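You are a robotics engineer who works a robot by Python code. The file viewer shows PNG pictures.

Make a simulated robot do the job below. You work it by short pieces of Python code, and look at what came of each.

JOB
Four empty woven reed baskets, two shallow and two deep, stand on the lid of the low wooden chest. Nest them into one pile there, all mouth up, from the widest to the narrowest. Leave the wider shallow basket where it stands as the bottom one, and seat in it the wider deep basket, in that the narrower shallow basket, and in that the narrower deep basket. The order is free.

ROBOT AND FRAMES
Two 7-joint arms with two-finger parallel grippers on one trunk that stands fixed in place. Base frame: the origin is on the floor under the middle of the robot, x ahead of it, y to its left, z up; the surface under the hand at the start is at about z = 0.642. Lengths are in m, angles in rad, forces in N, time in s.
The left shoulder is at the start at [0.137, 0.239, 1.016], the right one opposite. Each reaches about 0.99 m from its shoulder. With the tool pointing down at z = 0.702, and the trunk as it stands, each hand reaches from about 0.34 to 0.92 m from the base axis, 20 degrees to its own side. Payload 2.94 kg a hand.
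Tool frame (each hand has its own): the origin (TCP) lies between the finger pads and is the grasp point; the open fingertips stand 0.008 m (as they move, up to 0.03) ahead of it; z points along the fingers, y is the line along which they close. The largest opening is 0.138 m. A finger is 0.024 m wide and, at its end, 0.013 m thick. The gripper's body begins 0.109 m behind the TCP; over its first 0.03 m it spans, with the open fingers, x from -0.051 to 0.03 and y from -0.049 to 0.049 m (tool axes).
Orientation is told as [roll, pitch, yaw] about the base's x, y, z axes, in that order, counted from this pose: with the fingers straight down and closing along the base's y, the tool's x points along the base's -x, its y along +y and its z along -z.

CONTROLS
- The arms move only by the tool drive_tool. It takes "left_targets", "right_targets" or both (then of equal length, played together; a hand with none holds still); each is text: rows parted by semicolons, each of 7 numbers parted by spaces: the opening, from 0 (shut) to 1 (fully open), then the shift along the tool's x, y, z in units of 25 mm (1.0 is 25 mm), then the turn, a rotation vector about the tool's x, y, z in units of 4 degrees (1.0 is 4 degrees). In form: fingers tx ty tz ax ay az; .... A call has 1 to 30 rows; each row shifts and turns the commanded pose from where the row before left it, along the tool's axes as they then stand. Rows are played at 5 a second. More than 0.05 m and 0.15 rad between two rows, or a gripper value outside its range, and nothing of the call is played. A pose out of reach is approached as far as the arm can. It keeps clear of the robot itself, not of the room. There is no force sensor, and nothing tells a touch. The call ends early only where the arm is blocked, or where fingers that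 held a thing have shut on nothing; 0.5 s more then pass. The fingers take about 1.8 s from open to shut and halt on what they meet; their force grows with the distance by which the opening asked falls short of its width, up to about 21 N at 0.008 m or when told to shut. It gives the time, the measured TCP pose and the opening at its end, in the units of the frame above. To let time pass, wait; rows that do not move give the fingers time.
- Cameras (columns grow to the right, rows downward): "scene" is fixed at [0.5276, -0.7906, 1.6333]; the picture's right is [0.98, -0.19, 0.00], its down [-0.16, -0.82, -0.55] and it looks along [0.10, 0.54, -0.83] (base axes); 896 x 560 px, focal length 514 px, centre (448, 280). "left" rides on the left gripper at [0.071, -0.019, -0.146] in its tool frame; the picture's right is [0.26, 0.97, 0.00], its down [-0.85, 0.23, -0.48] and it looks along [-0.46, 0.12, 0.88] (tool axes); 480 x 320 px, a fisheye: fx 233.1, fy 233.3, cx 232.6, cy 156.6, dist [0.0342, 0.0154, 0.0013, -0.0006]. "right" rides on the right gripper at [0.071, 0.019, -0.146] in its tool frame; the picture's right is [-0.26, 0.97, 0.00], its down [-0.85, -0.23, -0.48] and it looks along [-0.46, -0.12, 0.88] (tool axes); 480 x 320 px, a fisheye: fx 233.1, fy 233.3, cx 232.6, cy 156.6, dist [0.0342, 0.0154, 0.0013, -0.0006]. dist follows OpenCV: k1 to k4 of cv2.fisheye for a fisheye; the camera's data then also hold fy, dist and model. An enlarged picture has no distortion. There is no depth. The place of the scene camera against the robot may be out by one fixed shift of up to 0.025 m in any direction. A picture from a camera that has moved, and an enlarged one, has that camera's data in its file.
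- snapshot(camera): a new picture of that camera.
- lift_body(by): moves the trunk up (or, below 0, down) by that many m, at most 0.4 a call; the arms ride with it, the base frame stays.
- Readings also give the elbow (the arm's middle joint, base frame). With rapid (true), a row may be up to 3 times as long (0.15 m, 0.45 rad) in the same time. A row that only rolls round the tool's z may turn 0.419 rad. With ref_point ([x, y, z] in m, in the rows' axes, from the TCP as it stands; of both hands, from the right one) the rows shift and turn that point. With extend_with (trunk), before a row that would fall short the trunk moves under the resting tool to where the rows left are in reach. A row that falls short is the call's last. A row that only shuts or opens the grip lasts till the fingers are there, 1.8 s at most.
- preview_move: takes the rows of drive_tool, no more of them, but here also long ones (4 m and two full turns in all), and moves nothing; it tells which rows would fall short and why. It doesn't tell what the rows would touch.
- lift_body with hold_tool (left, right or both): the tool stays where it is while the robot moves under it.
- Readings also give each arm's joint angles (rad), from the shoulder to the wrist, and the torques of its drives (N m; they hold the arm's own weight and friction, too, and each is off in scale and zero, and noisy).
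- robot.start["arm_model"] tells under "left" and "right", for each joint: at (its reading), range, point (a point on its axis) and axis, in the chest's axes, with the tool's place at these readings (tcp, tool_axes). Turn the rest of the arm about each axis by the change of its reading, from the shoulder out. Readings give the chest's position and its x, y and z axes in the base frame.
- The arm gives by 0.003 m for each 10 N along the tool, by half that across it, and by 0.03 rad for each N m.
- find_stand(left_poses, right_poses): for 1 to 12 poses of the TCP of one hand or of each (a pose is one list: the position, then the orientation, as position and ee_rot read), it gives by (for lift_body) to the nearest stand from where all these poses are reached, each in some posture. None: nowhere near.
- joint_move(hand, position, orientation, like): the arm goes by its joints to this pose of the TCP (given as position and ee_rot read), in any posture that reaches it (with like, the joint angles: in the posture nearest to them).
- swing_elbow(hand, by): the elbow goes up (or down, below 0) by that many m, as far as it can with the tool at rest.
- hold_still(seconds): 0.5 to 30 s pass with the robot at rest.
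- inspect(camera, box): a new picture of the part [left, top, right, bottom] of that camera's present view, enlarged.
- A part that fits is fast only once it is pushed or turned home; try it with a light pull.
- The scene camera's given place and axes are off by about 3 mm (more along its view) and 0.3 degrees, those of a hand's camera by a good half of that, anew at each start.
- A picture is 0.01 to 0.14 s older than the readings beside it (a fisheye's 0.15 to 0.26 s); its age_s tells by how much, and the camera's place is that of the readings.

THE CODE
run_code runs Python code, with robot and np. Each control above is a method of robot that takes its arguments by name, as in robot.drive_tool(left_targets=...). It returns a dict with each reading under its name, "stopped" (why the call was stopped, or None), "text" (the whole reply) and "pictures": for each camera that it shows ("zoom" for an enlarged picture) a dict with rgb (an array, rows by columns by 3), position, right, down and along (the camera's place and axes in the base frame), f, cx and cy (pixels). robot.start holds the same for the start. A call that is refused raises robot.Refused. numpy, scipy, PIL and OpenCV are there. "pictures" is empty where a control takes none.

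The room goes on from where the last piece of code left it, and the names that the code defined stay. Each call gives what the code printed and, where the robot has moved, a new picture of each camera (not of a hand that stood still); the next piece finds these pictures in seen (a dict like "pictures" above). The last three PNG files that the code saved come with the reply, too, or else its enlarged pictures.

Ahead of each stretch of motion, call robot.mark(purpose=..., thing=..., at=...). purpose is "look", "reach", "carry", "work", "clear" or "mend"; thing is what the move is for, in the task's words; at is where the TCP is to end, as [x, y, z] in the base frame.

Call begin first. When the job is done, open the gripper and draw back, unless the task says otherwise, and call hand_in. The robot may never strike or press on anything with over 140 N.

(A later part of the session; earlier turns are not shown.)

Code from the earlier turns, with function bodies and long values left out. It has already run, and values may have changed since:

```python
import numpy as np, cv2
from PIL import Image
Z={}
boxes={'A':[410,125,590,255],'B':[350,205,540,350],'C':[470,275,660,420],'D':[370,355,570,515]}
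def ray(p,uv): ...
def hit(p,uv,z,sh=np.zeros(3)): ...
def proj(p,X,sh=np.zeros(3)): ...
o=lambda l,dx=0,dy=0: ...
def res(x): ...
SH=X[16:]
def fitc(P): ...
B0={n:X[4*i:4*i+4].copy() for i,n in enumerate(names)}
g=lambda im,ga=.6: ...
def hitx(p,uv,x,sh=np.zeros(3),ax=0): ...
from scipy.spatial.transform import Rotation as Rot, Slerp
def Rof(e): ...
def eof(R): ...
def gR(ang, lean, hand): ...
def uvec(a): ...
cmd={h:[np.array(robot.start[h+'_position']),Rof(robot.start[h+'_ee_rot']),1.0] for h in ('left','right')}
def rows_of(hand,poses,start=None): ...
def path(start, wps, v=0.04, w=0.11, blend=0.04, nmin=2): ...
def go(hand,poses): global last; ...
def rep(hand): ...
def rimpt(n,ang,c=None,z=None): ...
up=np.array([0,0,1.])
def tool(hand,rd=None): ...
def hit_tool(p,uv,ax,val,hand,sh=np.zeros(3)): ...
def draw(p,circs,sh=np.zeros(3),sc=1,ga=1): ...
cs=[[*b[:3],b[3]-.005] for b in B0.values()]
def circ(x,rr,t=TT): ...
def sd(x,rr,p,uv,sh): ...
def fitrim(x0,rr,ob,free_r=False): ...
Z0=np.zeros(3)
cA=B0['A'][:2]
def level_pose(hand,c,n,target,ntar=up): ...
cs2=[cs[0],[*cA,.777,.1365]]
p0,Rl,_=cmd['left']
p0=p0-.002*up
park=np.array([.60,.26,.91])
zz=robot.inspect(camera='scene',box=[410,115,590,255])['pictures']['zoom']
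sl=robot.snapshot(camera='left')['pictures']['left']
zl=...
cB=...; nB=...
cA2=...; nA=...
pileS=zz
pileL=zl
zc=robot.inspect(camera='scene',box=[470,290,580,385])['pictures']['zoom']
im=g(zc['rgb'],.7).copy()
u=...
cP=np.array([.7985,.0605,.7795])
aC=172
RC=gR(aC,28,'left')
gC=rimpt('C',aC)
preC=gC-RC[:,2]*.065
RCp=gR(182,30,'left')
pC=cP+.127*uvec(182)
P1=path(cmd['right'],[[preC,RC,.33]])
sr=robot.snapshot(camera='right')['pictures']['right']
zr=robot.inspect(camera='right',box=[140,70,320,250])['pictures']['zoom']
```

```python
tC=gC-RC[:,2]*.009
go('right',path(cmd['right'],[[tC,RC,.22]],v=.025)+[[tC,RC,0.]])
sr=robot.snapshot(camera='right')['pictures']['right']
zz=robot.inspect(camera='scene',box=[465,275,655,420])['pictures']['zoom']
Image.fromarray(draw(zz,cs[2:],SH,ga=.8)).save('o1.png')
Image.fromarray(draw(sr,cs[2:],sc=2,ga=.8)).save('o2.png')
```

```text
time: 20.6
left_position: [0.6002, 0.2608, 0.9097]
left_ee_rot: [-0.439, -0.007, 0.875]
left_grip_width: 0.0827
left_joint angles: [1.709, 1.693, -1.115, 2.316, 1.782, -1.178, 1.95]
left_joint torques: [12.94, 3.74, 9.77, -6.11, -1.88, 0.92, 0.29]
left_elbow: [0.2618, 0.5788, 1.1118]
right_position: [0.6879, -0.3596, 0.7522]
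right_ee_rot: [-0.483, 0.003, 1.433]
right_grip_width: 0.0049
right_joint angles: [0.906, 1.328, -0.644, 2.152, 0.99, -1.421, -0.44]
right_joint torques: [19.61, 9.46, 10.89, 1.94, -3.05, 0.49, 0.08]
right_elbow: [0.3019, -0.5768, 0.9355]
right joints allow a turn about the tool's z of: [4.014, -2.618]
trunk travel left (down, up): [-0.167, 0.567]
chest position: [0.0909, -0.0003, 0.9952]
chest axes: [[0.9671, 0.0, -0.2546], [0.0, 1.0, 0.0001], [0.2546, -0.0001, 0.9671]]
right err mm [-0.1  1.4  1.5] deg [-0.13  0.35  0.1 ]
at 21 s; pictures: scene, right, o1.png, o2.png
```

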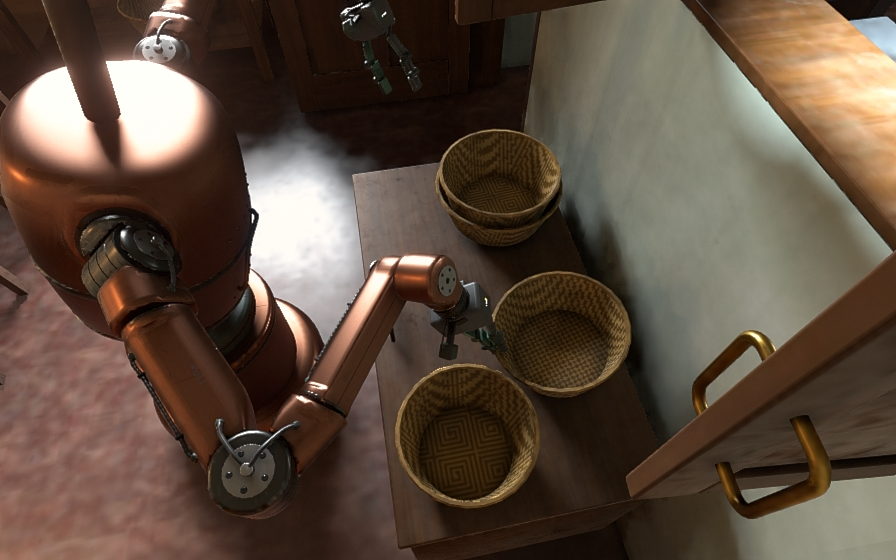

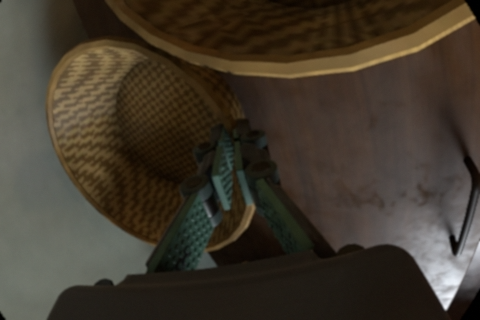

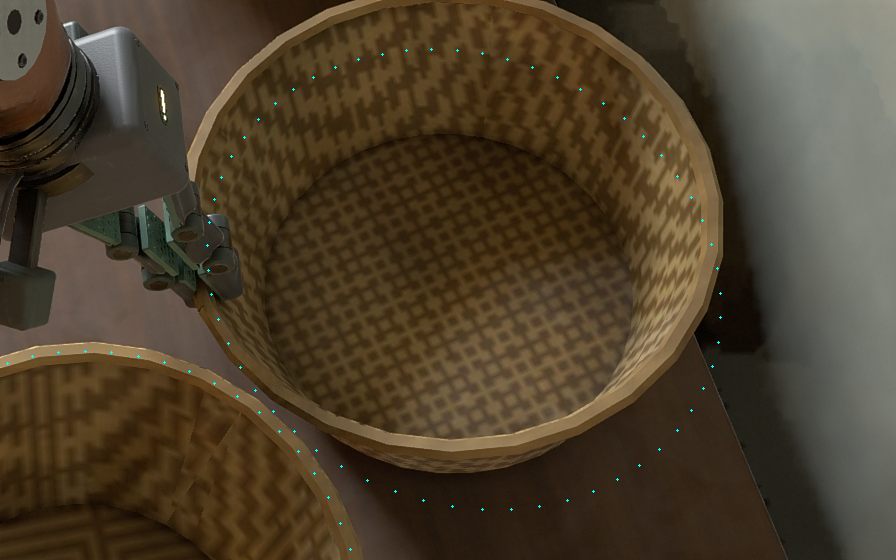

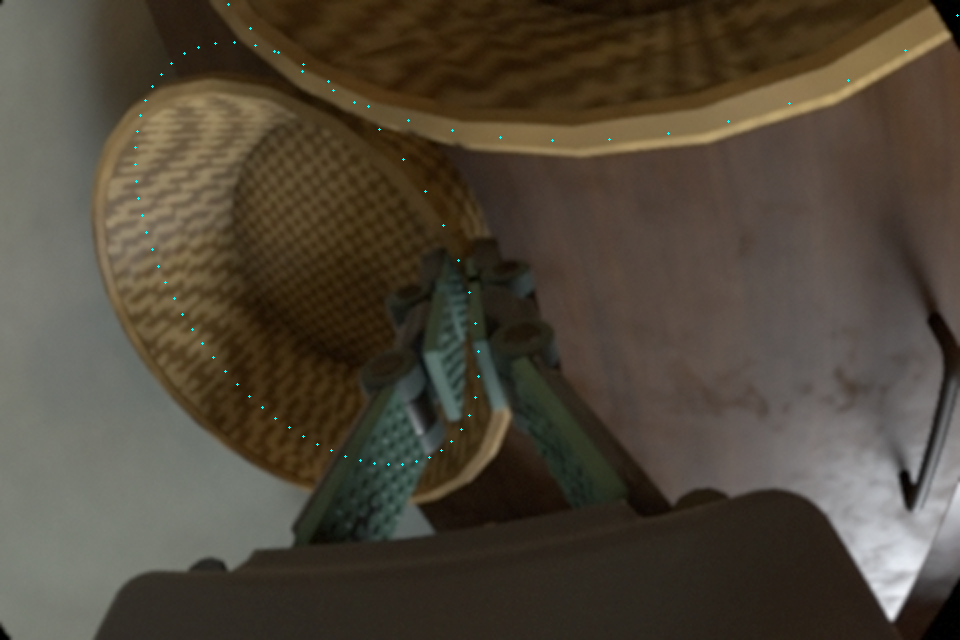

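```python
c,n=fitrim(B0['C'],.127,[(zz,o([(350,0),(290,30),(235,78),(202,125),(188,170),(235,360),(290,408),(370,441),(460,452),(550,441),(635,400),(695,335),(722,250),(717,175),(685,105),(635,48),(560,5)]),SH,.0045),
(sr,o([(215,78),(160,87),(118,122),(97,175),(93,230),(108,300),(150,372),(210,435),(280,480),(420,503),(470,483),(505,440),(440,215),(395,160),(340,118),(280,91)])/2-.25,Z0,.0045)])
Pt,Rt=tool('right');print('in tool',(c-Pt)@Rt,n@Rt,'bottom',c-n*.1)
C_,_=circ(np.r_[c,-n[1],n[0]],.127);Ct=(C_-Pt)@Rt;k=np.argmin(np.abs(Ct[:,0])+np.abs(Ct[:,1])*.2);print('tube',Ct[k])
zr=robot.inspect(camera='right',box=[180,95,300,215])['pictures']['zoom']
Image.fromarray(draw(zr,[],sc=2,ga=.6)).save('o1.png')
z2=robot.inspect(camera='scene',box=[470,320,540,370])['pictures']['zoom']
Image.fromarray(draw(z2,[],ga=.6)).save('o2.png')
```

```text
centre [ 0.8128 -0.3566  0.7641] normal [-0.166  0.066  0.984] tilt 10.3 r [] rms 1.05
in tool [-0.02010492 -0.11471685  0.04667013] [-0.0393319  -0.30342834 -0.95204214] bottom [ 0.82936681 -0.36315337  0.66569366]
tube [-8.85028044e-05  4.49715477e-03  7.72962077e-03]
at 21 s; pictures: o1.png, o2.png
```

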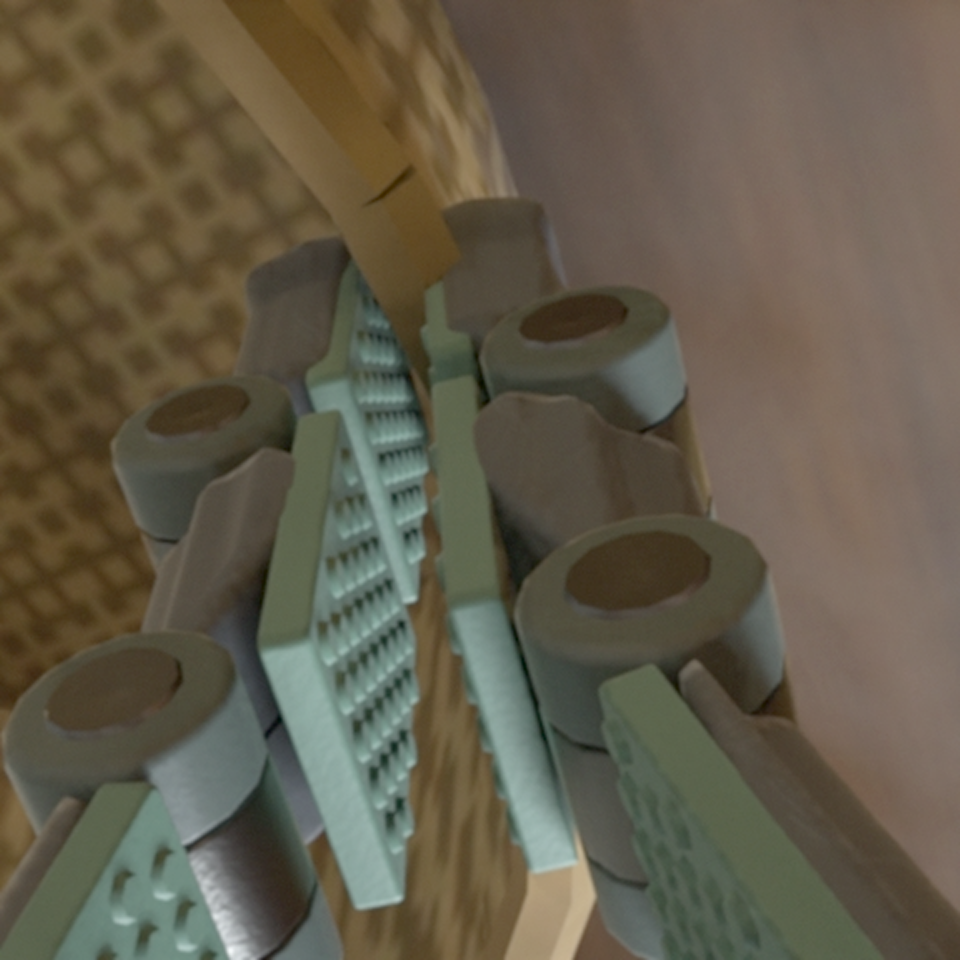

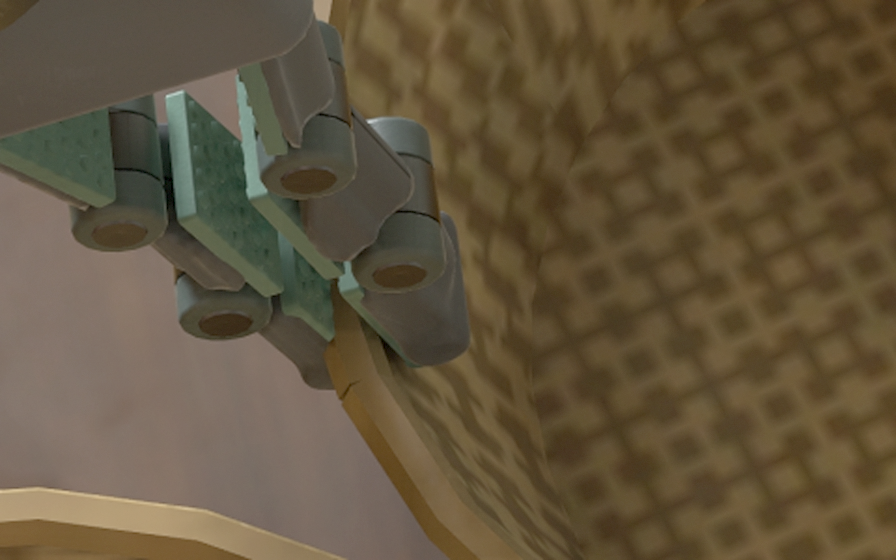

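```python
def seam_ang(p,uv,c,n,sh):
    d=ray(p,[uv])[0];oo=p['position']+sh;q=oo+d*((c+.003*n-oo)@n/(d@n))
    ax=np.cross(n,up);Q=Rot.from_rotvec(ax/np.linalg.norm(ax)*np.arccos(n[2])).as_matrix();v=Q@(q-c);return np.degrees(np.arctan2(v[1],v[0]))%360
sB=seam_ang(pileL,(772/2,242/2),cB,nB,Z0);sC=seam_ang(zr,(385/2,194/2),c,n,Z0);print(sB,sC,seam_ang(pileL,(867/2,298/2),cA2,nA,Z0))
e=level_pose('right',c,n,cP+.08*up)
Qz=Rot.from_euler('z',sB-sC,degrees=True).as_matrix()
e=[cP+Qz@(e[0]-cP),Qz@e[1],0.];print(e[0],eof(e[1]))
Rm=Slerp([0,1],Rot.from_matrix([RC,e[1]]))
wps=[[tC+[-.005,.02,.15],RC,0],[np.array([.665,-.17,.925]),RC,0],[np.r_[e[0][:2],.925],Rm(.7).as_matrix(),0],e]
P=path(cmd['right'],wps,v=.036,blend=.035)
print(np.array([p[0] for p in P]).round(3),len(P))
pv=robot.preview_move(right_targets=rows_of('right',P))['text'];print(pv)
if pv.startswith('every row') and abs(sB-sC)<10:
    robot.mark(purpose='carry',thing='the narrower shallow basket',at=(e[0]-.065*up).tolist())
    go('right',P)
    cs2=[[*cA2,.146],[*cP,.1365],[*(cP+.08*up),.127]]
    zz=robot.inspect(camera='scene',box=[400,90,600,250])['pictures']['zoom']
    Image.fromarray(draw(zz,cs2[1:],SH,ga=.8)).save('o3.png')
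    sr=robot.snapshot(camera='right')['pictures']['right'];Image.fromarray(draw(sr,cs2[1:],sc=2,ga=.8)).save('o2.png')
    zl=robot.inspect(camera='left',box=[35,0,225,150])['pictures']['zoom'];Image.fromarray(draw(zl,cs2[1:],sc=2,ga=.8)).save('o1.png')
```

```text
184.96057057808596 191.03433030929557 178.93753002031727
[0.67371217 0.06939597 0.86685652] [-0.31413012 -0.04197874  1.32148907]
[[ 0.688 -0.36   0.762]
 [ 0.687 -0.356  0.785]
 [ 0.686 -0.352  0.819]
 [ 0.685 -0.347  0.854]
 [ 0.683 -0.339  0.885]
 [ 0.681 -0.318  0.902]
 [ 0.677 -0.286  0.909]
 [ 0.674 -0.252  0.913]
 [ 0.67  -0.218  0.918]
 [ 0.667 -0.183  0.923]
 [ 0.666 -0.149  0.925]
 [ 0.667 -0.115  0.925]
 [ 0.668 -0.08   0.925]
 [ 0.67  -0.045  0.925]
 [ 0.671 -0.011  0.925]
 [ 0.672  0.024  0.925]
 [ 0.673  0.054  0.921]
 [ 0.674  0.068  0.9  ]
 [ 0.674  0.069  0.878]
 [ 0.674  0.069  0.867]] 20
every row is in reach
time: 25.4
left_position: [0.6003, 0.2612, 0.9095]
left_ee_rot: [-0.439, -0.007, 0.875]
left_grip_width: 0.0827
left_joint angles: [1.705, 1.691, -1.119, 2.314, 1.778, -1.175, 1.95]
left_joint torques: [13.12, 3.87, 9.82, -5.77, -1.89, 0.88, 0.26]
left_elbow: [0.2618, 0.5788, 1.1118]
right_position: [0.6729, 0.0719, 0.8667]
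right_ee_rot: [-0.316, -0.041, 1.325]
right_grip_width: 0.0049
right_joint angles: [1.888, 0.553, -1.201, 1.742, 1.389, -1.693, 0.251]
right_joint torques: [28.28, 4.7, 10.12, -1.12, -2.92, -0.22, 0.09]
right_elbow: [0.5098, -0.2632, 1.0612]
right joints allow a turn about the tool's z of: [2.793, -3.142]
trunk travel left (down, up): [-0.167, 0.567]
chest position: [0.0909, 0.0002, 0.9973]
chest axes: [[0.9674, 0.0, -0.2533], [-0.0001, 1.0, -0.0003], [0.2533, 0.0003, 0.9674]]
right err mm [-0.8  2.5 -0.2] deg [-0.08 -0.09  0.2 ]
at 25 s; pictures: scene, right, o3.png, o2.png, o1.png
```

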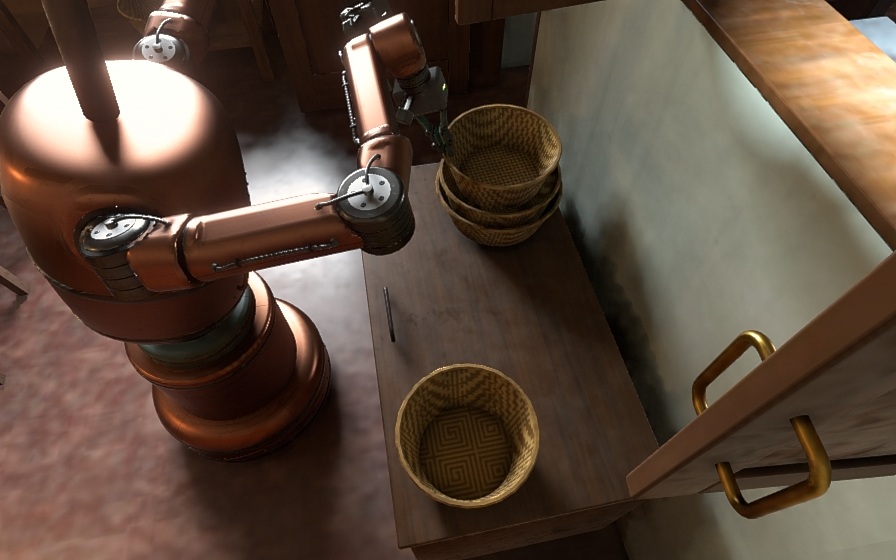

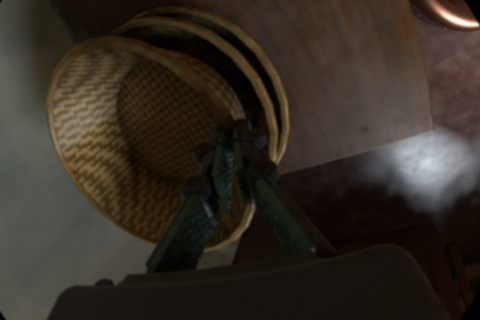

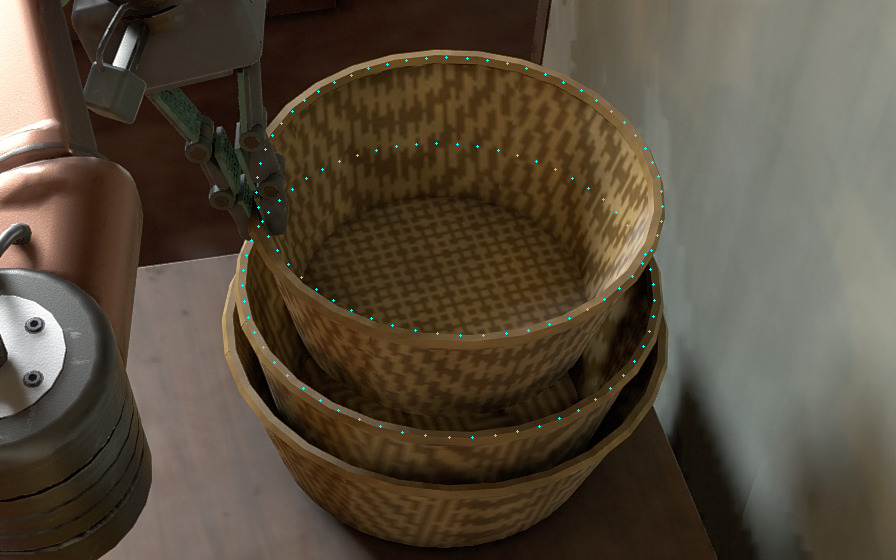

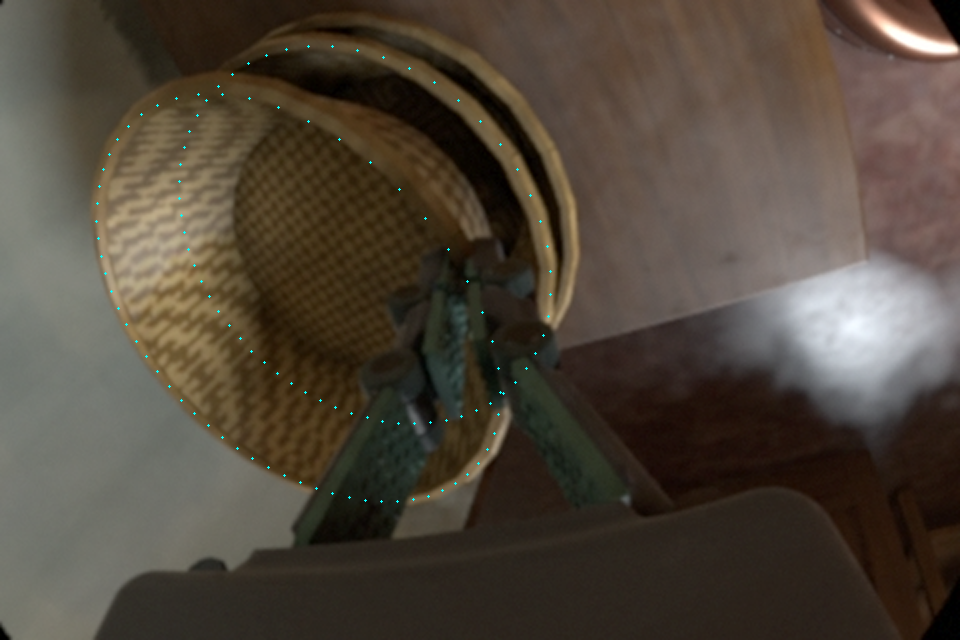

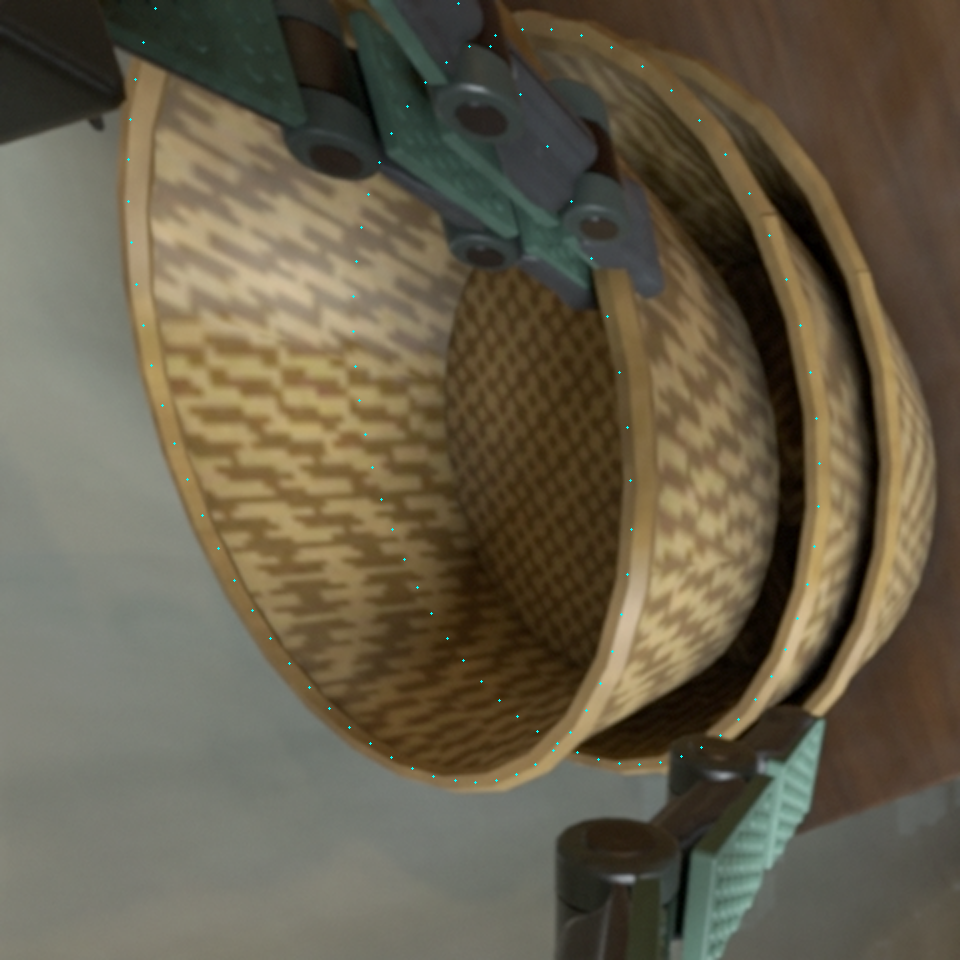

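```python
h2=lambda l:o(l)/2-.25
c,n=fitrim(cP+.08*up,.127,[(zz,o([(450,50),(380,58),(320,84),(280,115),(250,225),(280,277),(340,322),(410,343),(470,348),(550,334),(620,295),(657,245),(664,190),(645,135),(600,91),(530,60)]),SH,.0045),
(sr,h2([(215,72),(160,85),(118,122),(97,175),(93,230),(108,300),(150,372),(210,435),(280,480),(420,503),(470,483),(505,440),(440,203),(395,152),(340,112),(280,82)]),Z0,.0045),
(zl,h2([(127,70),(118,180),(125,300),(150,420),(200,545),(260,655),(330,728),(410,782),(480,793),(550,772),(605,715),(640,625),(657,500),(653,380),(635,290)]),Z0,.0045)])
cB,nB=fitrim(cP,.1365,[(zz,o([(235,290),(245,330),(280,378),(345,423),(450,445),(540,434),(615,392),(655,335),(661,290)]),SH,.0045),
(sr,h2([(260,47),(320,32),(380,41),(440,72),(495,122),(535,182),(556,250),(556,310)]),Z0,.0045),
(zl,h2([(540,12),(600,24),(660,62),(720,128),(778,215),(815,320),(830,430),(826,540),(805,635),(775,695),(640,775)]),Z0,.0045)])
Pt,Rt=tool('right');print('in tool',(c-Pt)@Rt,n@Rt)
ur=(Pt-c)*[1,1,0];ur/=np.linalg.norm(ur);print(ur)
F=np.array([[sx*.012,y,z] for y,z in ((.0155,.03),(.0155,.015),(.0155,.003),(.021,-.005)) for sx in (-1,1)])
for h,dl in ((.03,.003),(.02,.006),(.015,.006),(.01,.006)):
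    W=F@Rt.T+Pt-c+h*up-dl*ur
    print(h,dl,'gap',((.131+.23*np.minimum(W[:,2],0)-np.hypot(W[:,0],W[:,1]))*1000).round(1),'z',(W[:,2]*1000).round(0))
```

```text
centre [0.7964 0.0602 0.858 ] normal [-0.025 -0.013  1.   ] tilt 1.6 r [] rms 0.81
centre [0.7983 0.0602 0.7795] normal [-0.009 -0.003  1.   ] tilt 0.5 r [] rms 0.79
in tool [-0.01828653 -0.11364877  0.04707971] [-0.02260324 -0.29048594 -0.95661226]
[-0.99550651  0.09469311  0.        ]
0.03 0.003 gap [  5.8   2.6   1.1  -2.   -2.6  -5.8 -10.3 -13.4] z [ 6.  5. 20. 19. 32. 31. 37. 36.]
0.02 0.006 gap [  7.8   4.4   4.1   0.9   0.4  -2.8  -7.4 -10.4] z [-4. -5. 10.  9. 22. 21. 27. 26.]
0.015 0.006 gap [  6.7   3.3   4.1   0.9   0.4  -2.8  -7.4 -10.4] z [ -9. -10.   5.   4.  17.  16.  22.  21.]
0.01 0.006 gap [  5.5   2.1   4.1   0.7   0.4  -2.8  -7.4 -10.4] z [-14. -15.   0.  -1.  12.  11.  17.  16.]
at 25 s; pictures: none, as the robot has not moved
```

```python
e=level_pose('right',c,n,cB+.011*up-.0062*ur,ntar=np.array([-.005,-.003,1])/np.linalg.norm([-.005,-.003,1]))
P=path(cmd['right'],[[e[0]+.025*up,e[1],0.],e],v=.017,w=.05,blend=.015)
robot.mark(purpose='carry',thing='the narrower shallow basket',at=e[0].tolist())
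go('right',P)
def views(cc,box=[410,110,590,255]):
    global zz,sr,zl
    zz=robot.inspect(camera='scene',box=box)['pictures']['zoom']
    Image.fromarray(draw(zz,cc,SH,ga=.8)).save('o3.png')
    sr=robot.snapshot(camera='right')['pictures']['right'];Image.fromarray(draw(sr,cc,sc=2,ga=.7)).save('o2.png')
    zl=robot.inspect(camera='left',box=[60,0,230,140])['pictures']['zoom'];Image.fromarray(draw(zl,cc,sc=2,ga=.8)).save('o1.png')
views([[*cP,.1365]])
```

```text
time: 27.6
left_position: [0.6002, 0.2612, 0.9095]
left_ee_rot: [-0.439, -0.007, 0.875]
left_grip_width: 0.0827
left_joint angles: [1.705, 1.691, -1.119, 2.314, 1.78, -1.175, 1.95]
left_joint torques: [13.41, 3.93, 9.64, -5.78, -1.9, 0.93, 0.25]
left_elbow: [0.2618, 0.5788, 1.1118]
right_position: [0.6805, 0.0687, 0.8014]
right_ee_rot: [-0.301, -0.03, 1.323]
right_grip_width: 0.0049
right_joint angles: [1.799, 0.527, -1.262, 1.728, 1.302, -1.63, 0.251]
right_joint torques: [27.53, 3.78, 9.96, 0.32, -2.44, -0.12, 0.19]
right_elbow: [0.5143, -0.2629, 1.0252]
right joints allow a turn about the tool's z of: [2.967, -3.142]
trunk travel left (down, up): [-0.167, 0.567]
chest position: [0.0909, 0.0002, 0.9973]
chest axes: [[0.9674, 0.0, -0.2533], [0.0, 1.0, -0.0003], [0.2533, 0.0003, 0.9674]]
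right err mm [-1.5 -0.2 -0.3] deg [ 0.08 -0.25  0.11]
at 28 s; pictures: scene, right, o3.png, o2.png, o1.png
```

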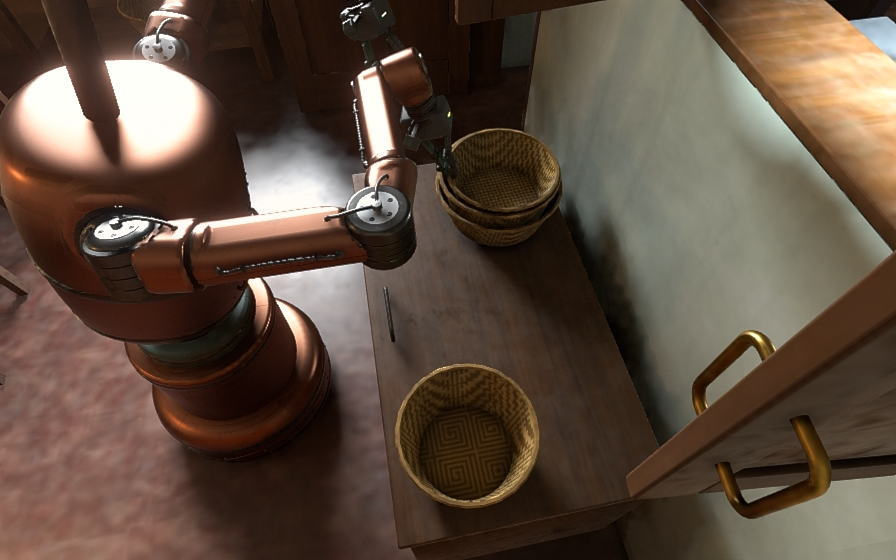

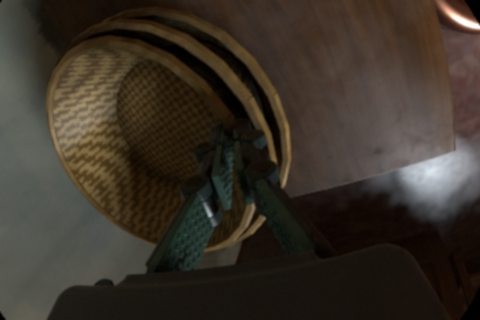

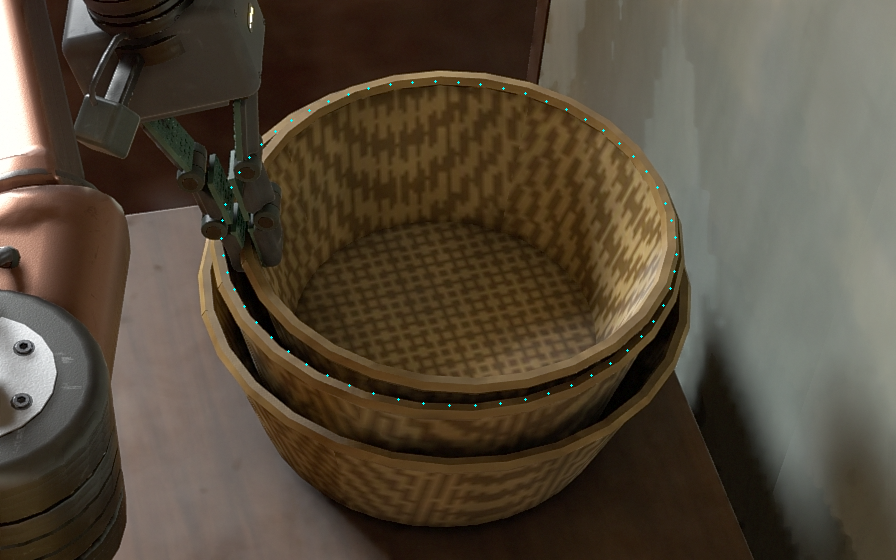

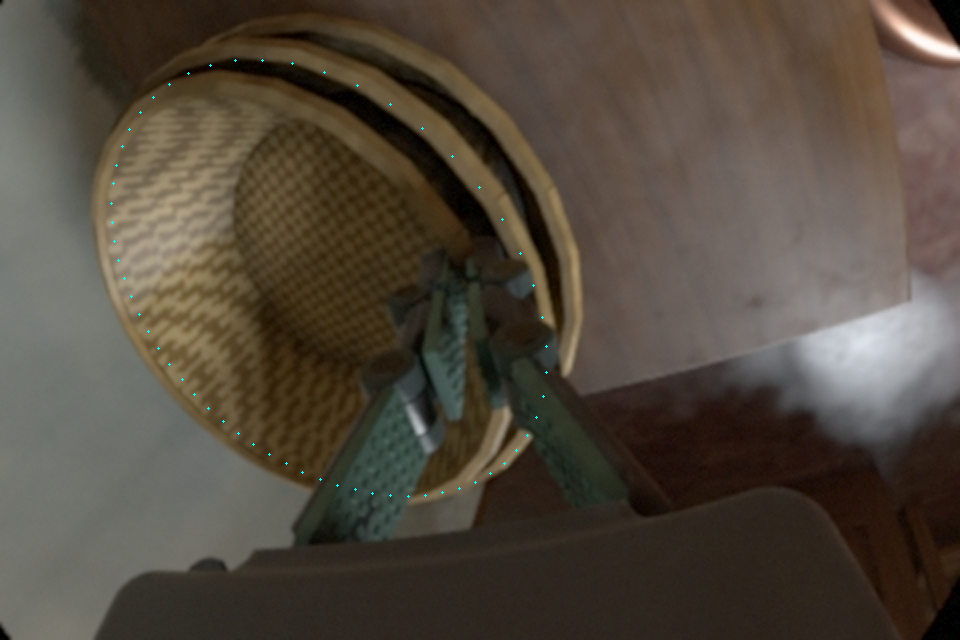

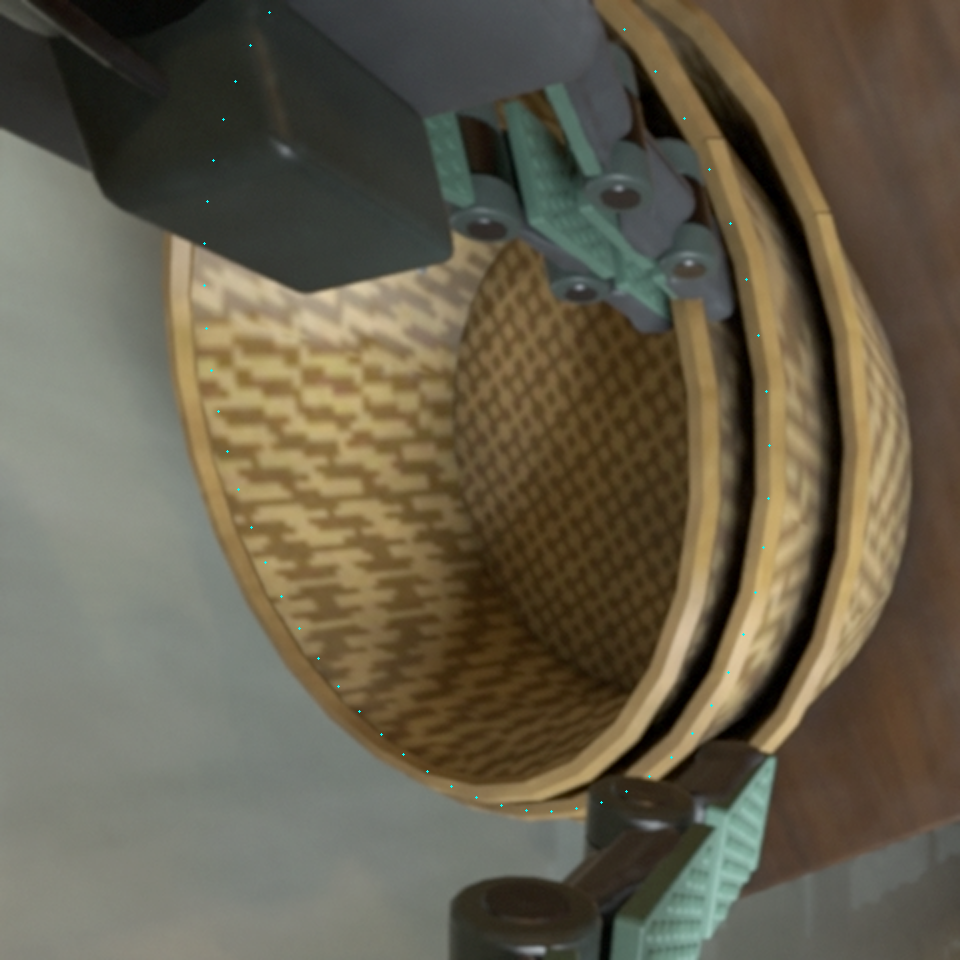

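```python
p0,Rr,_=cmd['right'];p1=p0-ur*.003
out=p1-Rr[:,2]*.06
robot.mark(purpose='clear',thing='the narrower shallow basket',at=out.tolist())
go('right',[[p1,Rr,.10],[p1-Rr[:,2]*.003,Rr,.10],[p1-Rr[:,2]*.009,Rr,.11],[p1-Rr[:,2]*.017,Rr,.13],[p1-Rr[:,2]*.03,Rr,.17],[p1-Rr[:,2]*.047,Rr,.22],[out,Rr,.25]])
views([[*cP,.1365]])
```

```text
time: 29.5
left_position: [0.6001, 0.2611, 0.9096]
left_ee_rot: [-0.439, -0.007, 0.875]
left_grip_width: 0.0827
left_joint angles: [1.705, 1.691, -1.117, 2.314, 1.78, -1.176, 1.95]
left_joint torques: [13.33, 4.38, 9.85, -5.8, -1.9, 0.91, 0.28]
left_elbow: [0.2618, 0.5788, 1.1118]
right_position: [0.6666, 0.0724, 0.8598]
right_ee_rot: [-0.299, -0.028, 1.321]
right_grip_width: 0.0348
right_joint angles: [1.883, 0.543, -1.204, 1.742, 1.398, -1.698, 0.26]
right_joint torques: [27.66, 4.1, 9.68, -1.49, -2.09, -0.23, 0.1]
right_elbow: [0.5087, -0.2626, 1.057]
right joints allow a turn about the tool's z of: [2.793, -3.142]
trunk travel left (down, up): [-0.167, 0.567]
chest position: [0.0908, 0.0002, 0.997]
chest axes: [[0.9673, -0.0001, -0.2535], [0.0, 1.0, -0.0003], [0.2535, 0.0003, 0.9673]]
right err mm [-1.   1.   0.7] deg [-0.01 -0.11  0.  ]
at 30 s; pictures: scene, right, o3.png, o2.png, o1.png
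```

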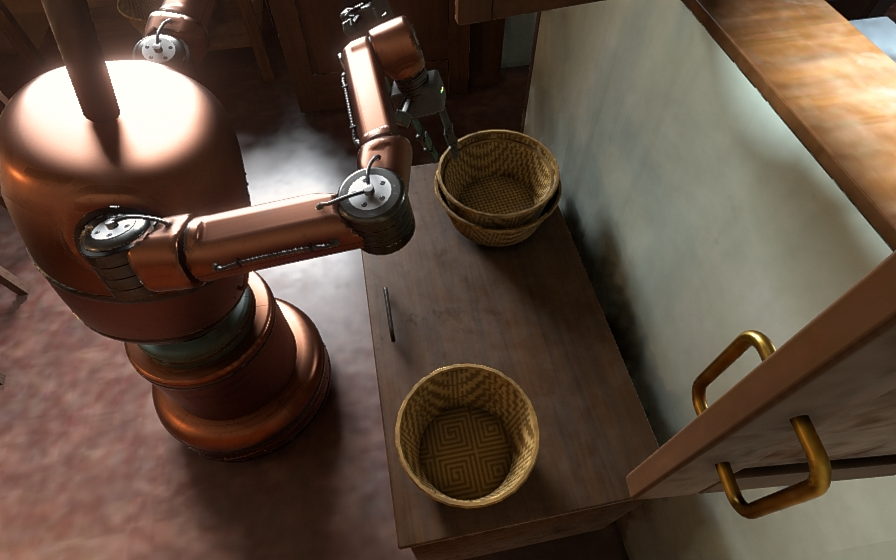

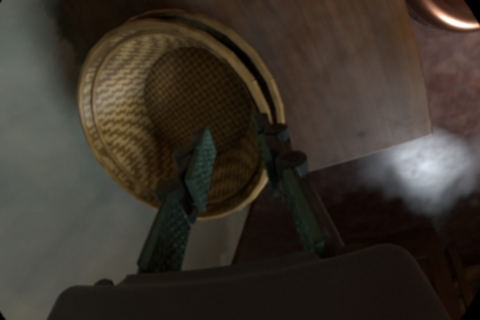

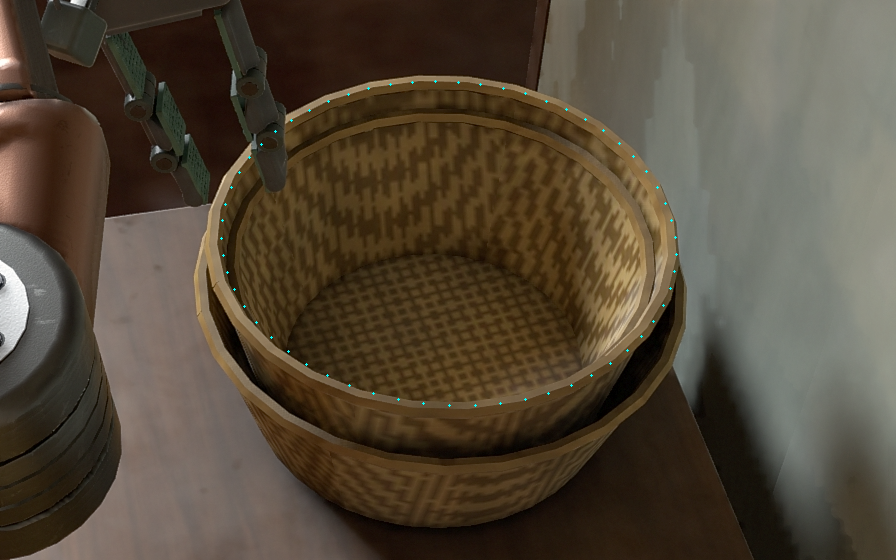

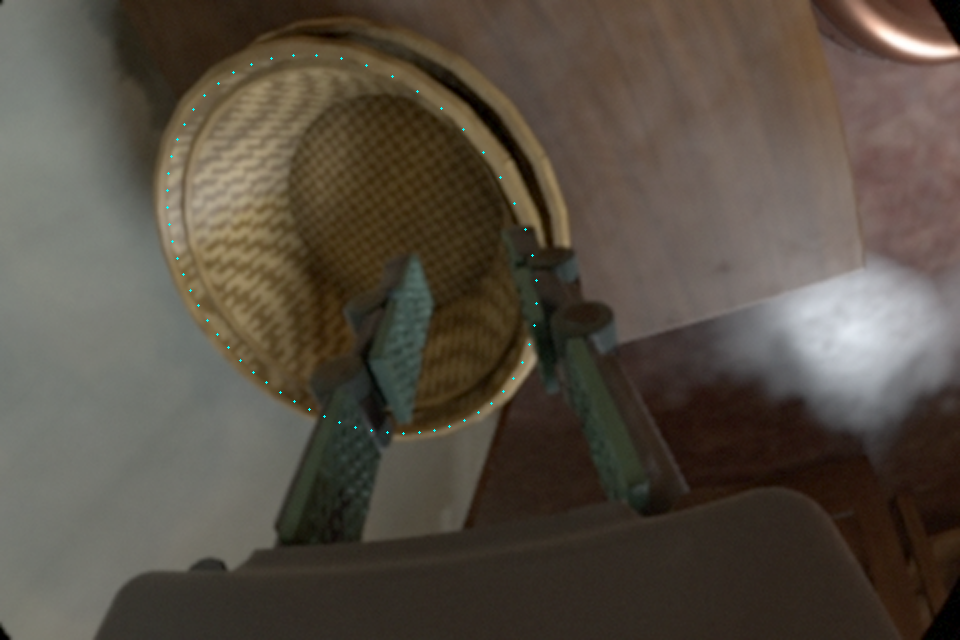

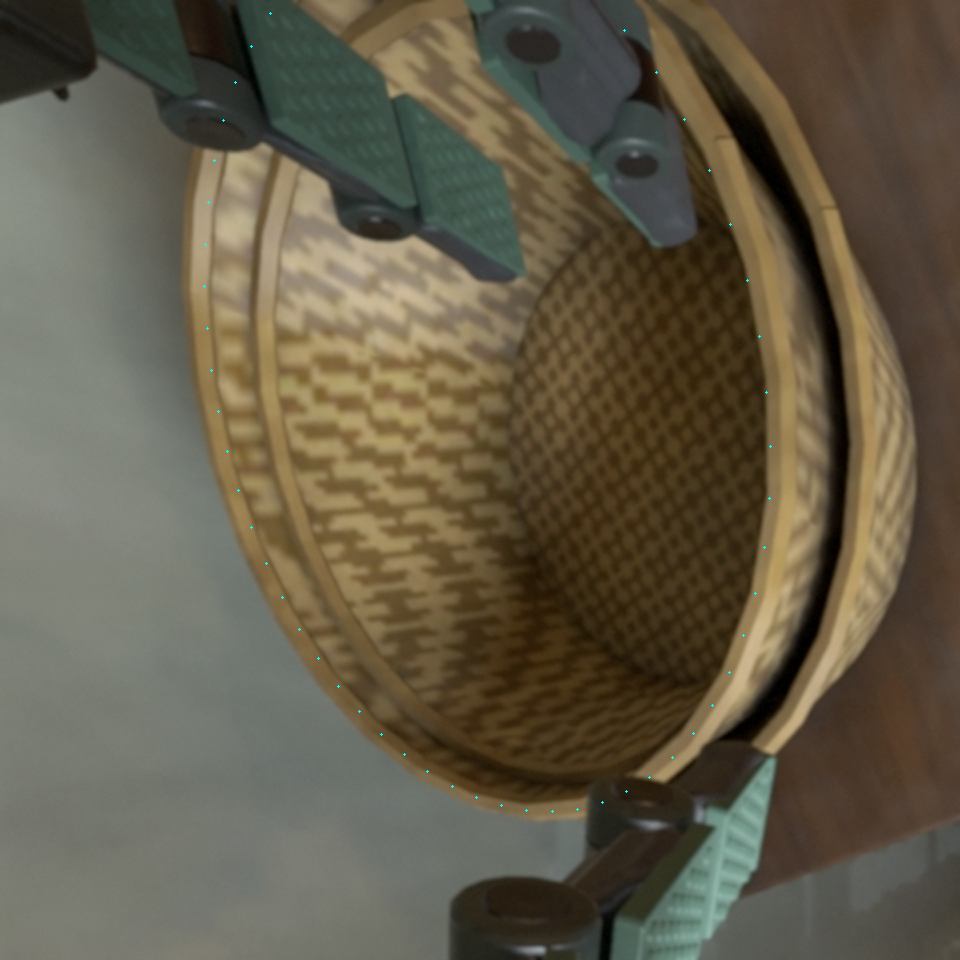

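```python
cB,nB=fitrim(cP,.1365,[(zz,o([(430,75),(360,84),(300,107),(230,167),(208,225),(213,280),(245,337),(310,387),(380,412),(450,418),(530,407),(610,373),(665,310),(679,250),(665,185),(625,134),(560,98),(490,79)]),SH,.0045),
(sr,h2([(250,46),(310,36),(370,46),(430,79),(485,130),(522,185),(195,83),(165,135),(155,200),(165,265),(195,325),(245,377),(295,410),(420,440),(480,423),(520,388)]),Z0,.0045),
(zl,h2([(690,55),(733,138),(775,260),(794,380),(795,500),(780,610),(745,695),(700,755),(560,820),(470,808),(380,757),(300,660),(240,545),(200,410),(183,280),(188,170)]),Z0,.0045)])
cC,nC=fitrim(cP-.02*up,.127,[(zz,o([(440,117),(370,124),(310,147),(255,190),(233,240),(500,123),(560,146),(610,181),(643,230),(651,275),(640,318)]),SH,0.),
(sr,h2([(192,210),(196,160),(217,110),(260,72),(310,61),(203,265),(232,320),(275,362),(440,402),(490,380)]),Z0,0.),
(zl,h2([(283,170),(266,260),(266,350),(285,470),(325,580),(385,675),(455,740),(540,772),(400,22)]),Z0,0.)])
zr=robot.inspect(camera='right',box=[70,5,295,230])['pictures']['zoom']
Image.fromarray(draw(zr,[[*cB,.1365],[*cC,.127],[*(cC-.094*up),.0964]],sc=2,ga=.7)).save('o1.png')
Image.fromarray(draw(zz,[[*cB,.1365],[*cC,.127],[*(cC-.094*up),.0964]],SH,ga=.7)).save('o2.png')
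zd=robot.inspect(camera='scene',box=boxes['D'])['pictures']['zoom']
Image.fromarray(draw(zd,cs[3:],SH,ga=.7)).save('o3.png')
```

```text
centre [0.7945 0.0589 0.7807] normal [-0.04  -0.001  0.999] tilt 2.3 r [] rms 1.47
centre [0.794  0.0585 0.7614] normal [-0.043 -0.003  0.999] tilt 2.5 r [] rms 1.34
at 30 s; pictures: o1.png, o2.png, o3.png
```

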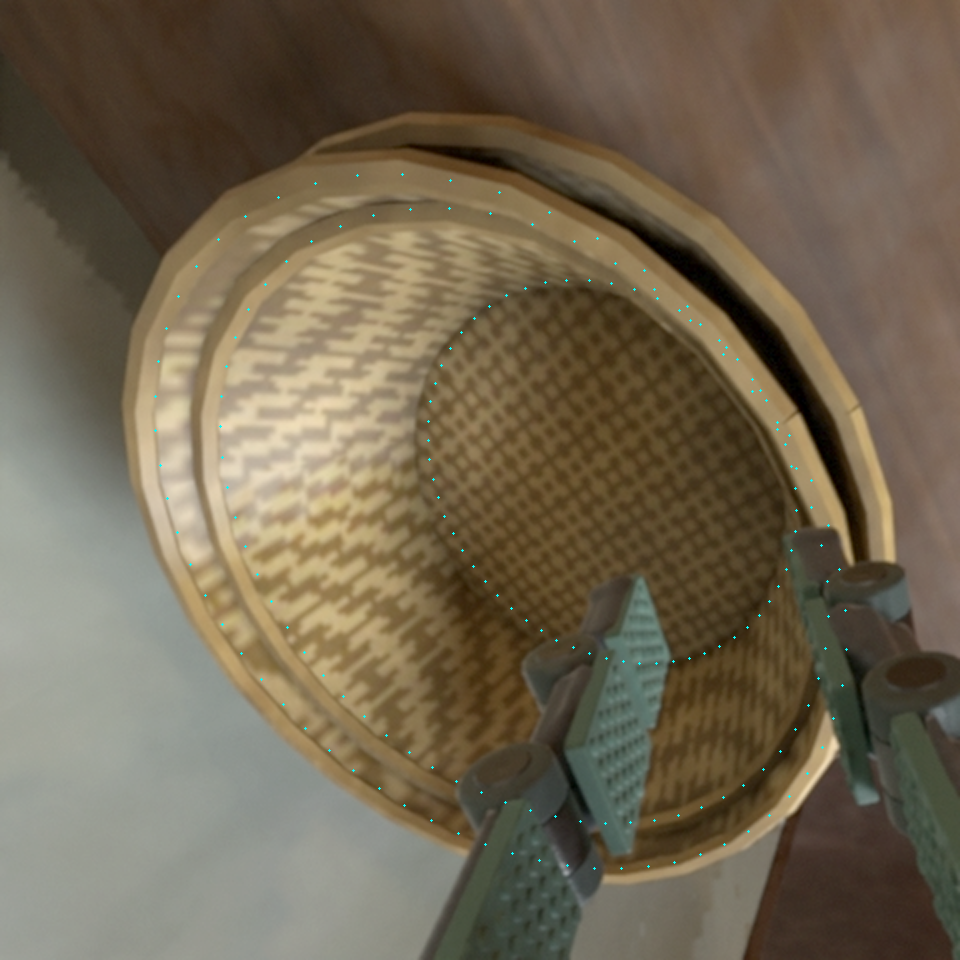

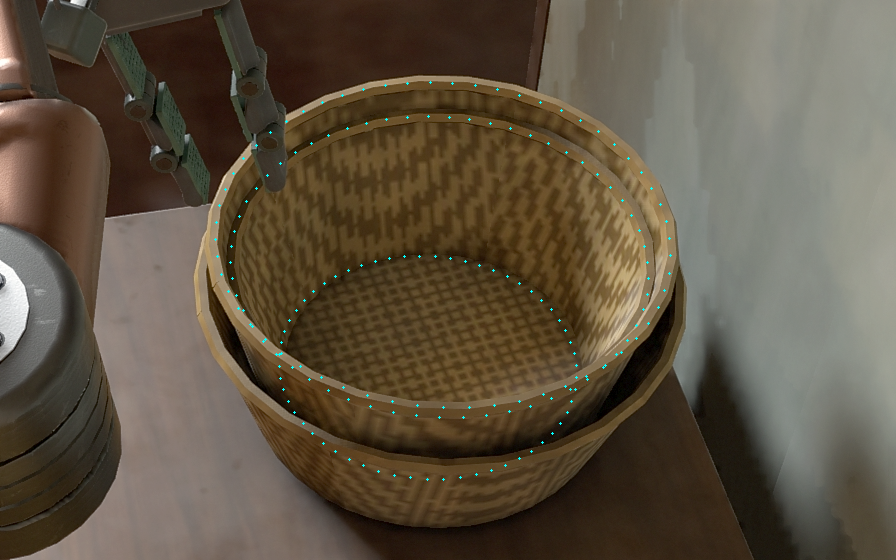

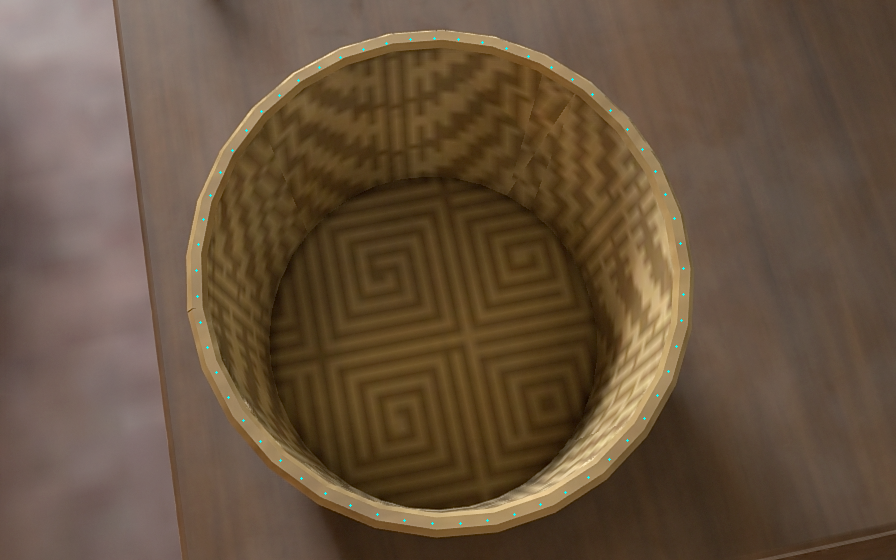

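```python
oB=[(zz,o([(430,75),(360,84),(300,107),(230,167),(208,225),(213,280),(245,337),(310,387),(380,412),(450,418),(530,407),(610,373),(665,310),(679,250),(665,185),(625,134),(560,98),(490,79)]),SH,.0045),
(zr,h2([(310,156),(400,150),(500,168),(600,215),(700,296),(790,400),(840,510),(228,188),(166,250),(131,325),(123,410),(135,490),(168,578),(215,660),(270,730),(340,790),(410,832),(640,883),(720,861),(790,815),(835,755)]),Z0,.0045),
(zl,h2([(690,55),(733,138),(775,260),(794,380),(795,500),(780,610),(745,695),(700,755),(560,820),(470,808),(380,757),(300,660),(240,545),(200,410),(183,280),(188,170)]),Z0,.0045)]
oA=[(zz,o([(195,275),(199,320),(232,381),(290,431),(370,464),(450,473),(530,464),(610,430),(668,372),(688,305)]),SH,.0045),
(zr,h2([(335,135),(415,111),(510,116),(610,149),(710,211),(795,297),(858,400),(891,505)]),Z0,.0045),
(zl,h2([(735,30),(788,105),(835,205),(865,320),(876,440),(868,550),(843,645),(805,720)]),Z0,.0045)]
for fr in (False,True):
    fitrim(cP,.1365,oB,fr);fitrim(cA2,.146,oA,fr)
# direct comparison with the pile before, same camera
z_same=robot.inspect(camera='scene',box=[410,115,590,255])['pictures']['zoom']
a=cv2.cvtColor(g(pileS['rgb']),cv2.COLOR_RGB2GRAY);b=cv2.cvtColor(g(z_same['rgb']),cv2.COLOR_RGB2GRAY)
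Image.fromarray(cv2.resize(np.dstack([a,b,b])[30:550,160:730],None,fx=1.7,fy=1.7)).save('o1.png')
```

```text
centre [0.7944 0.0586 0.781 ] normal [-0.041 -0.001  0.999] tilt 2.4 r [] rms 1.40
centre [0.7964 0.0568 0.7393] normal [0.004 0.024 1.   ] tilt 1.4 r [] rms 0.73
centre [0.7955 0.059  0.7804] normal [-0.03   0.005  1.   ] tilt 1.7 r [0.138] rms 1.21
centre [0.7969 0.0579 0.7411] normal [0.002 0.011 1.   ] tilt 0.6 r [0.1471] rms 0.60
at 30 s; pictures: o1.png
```

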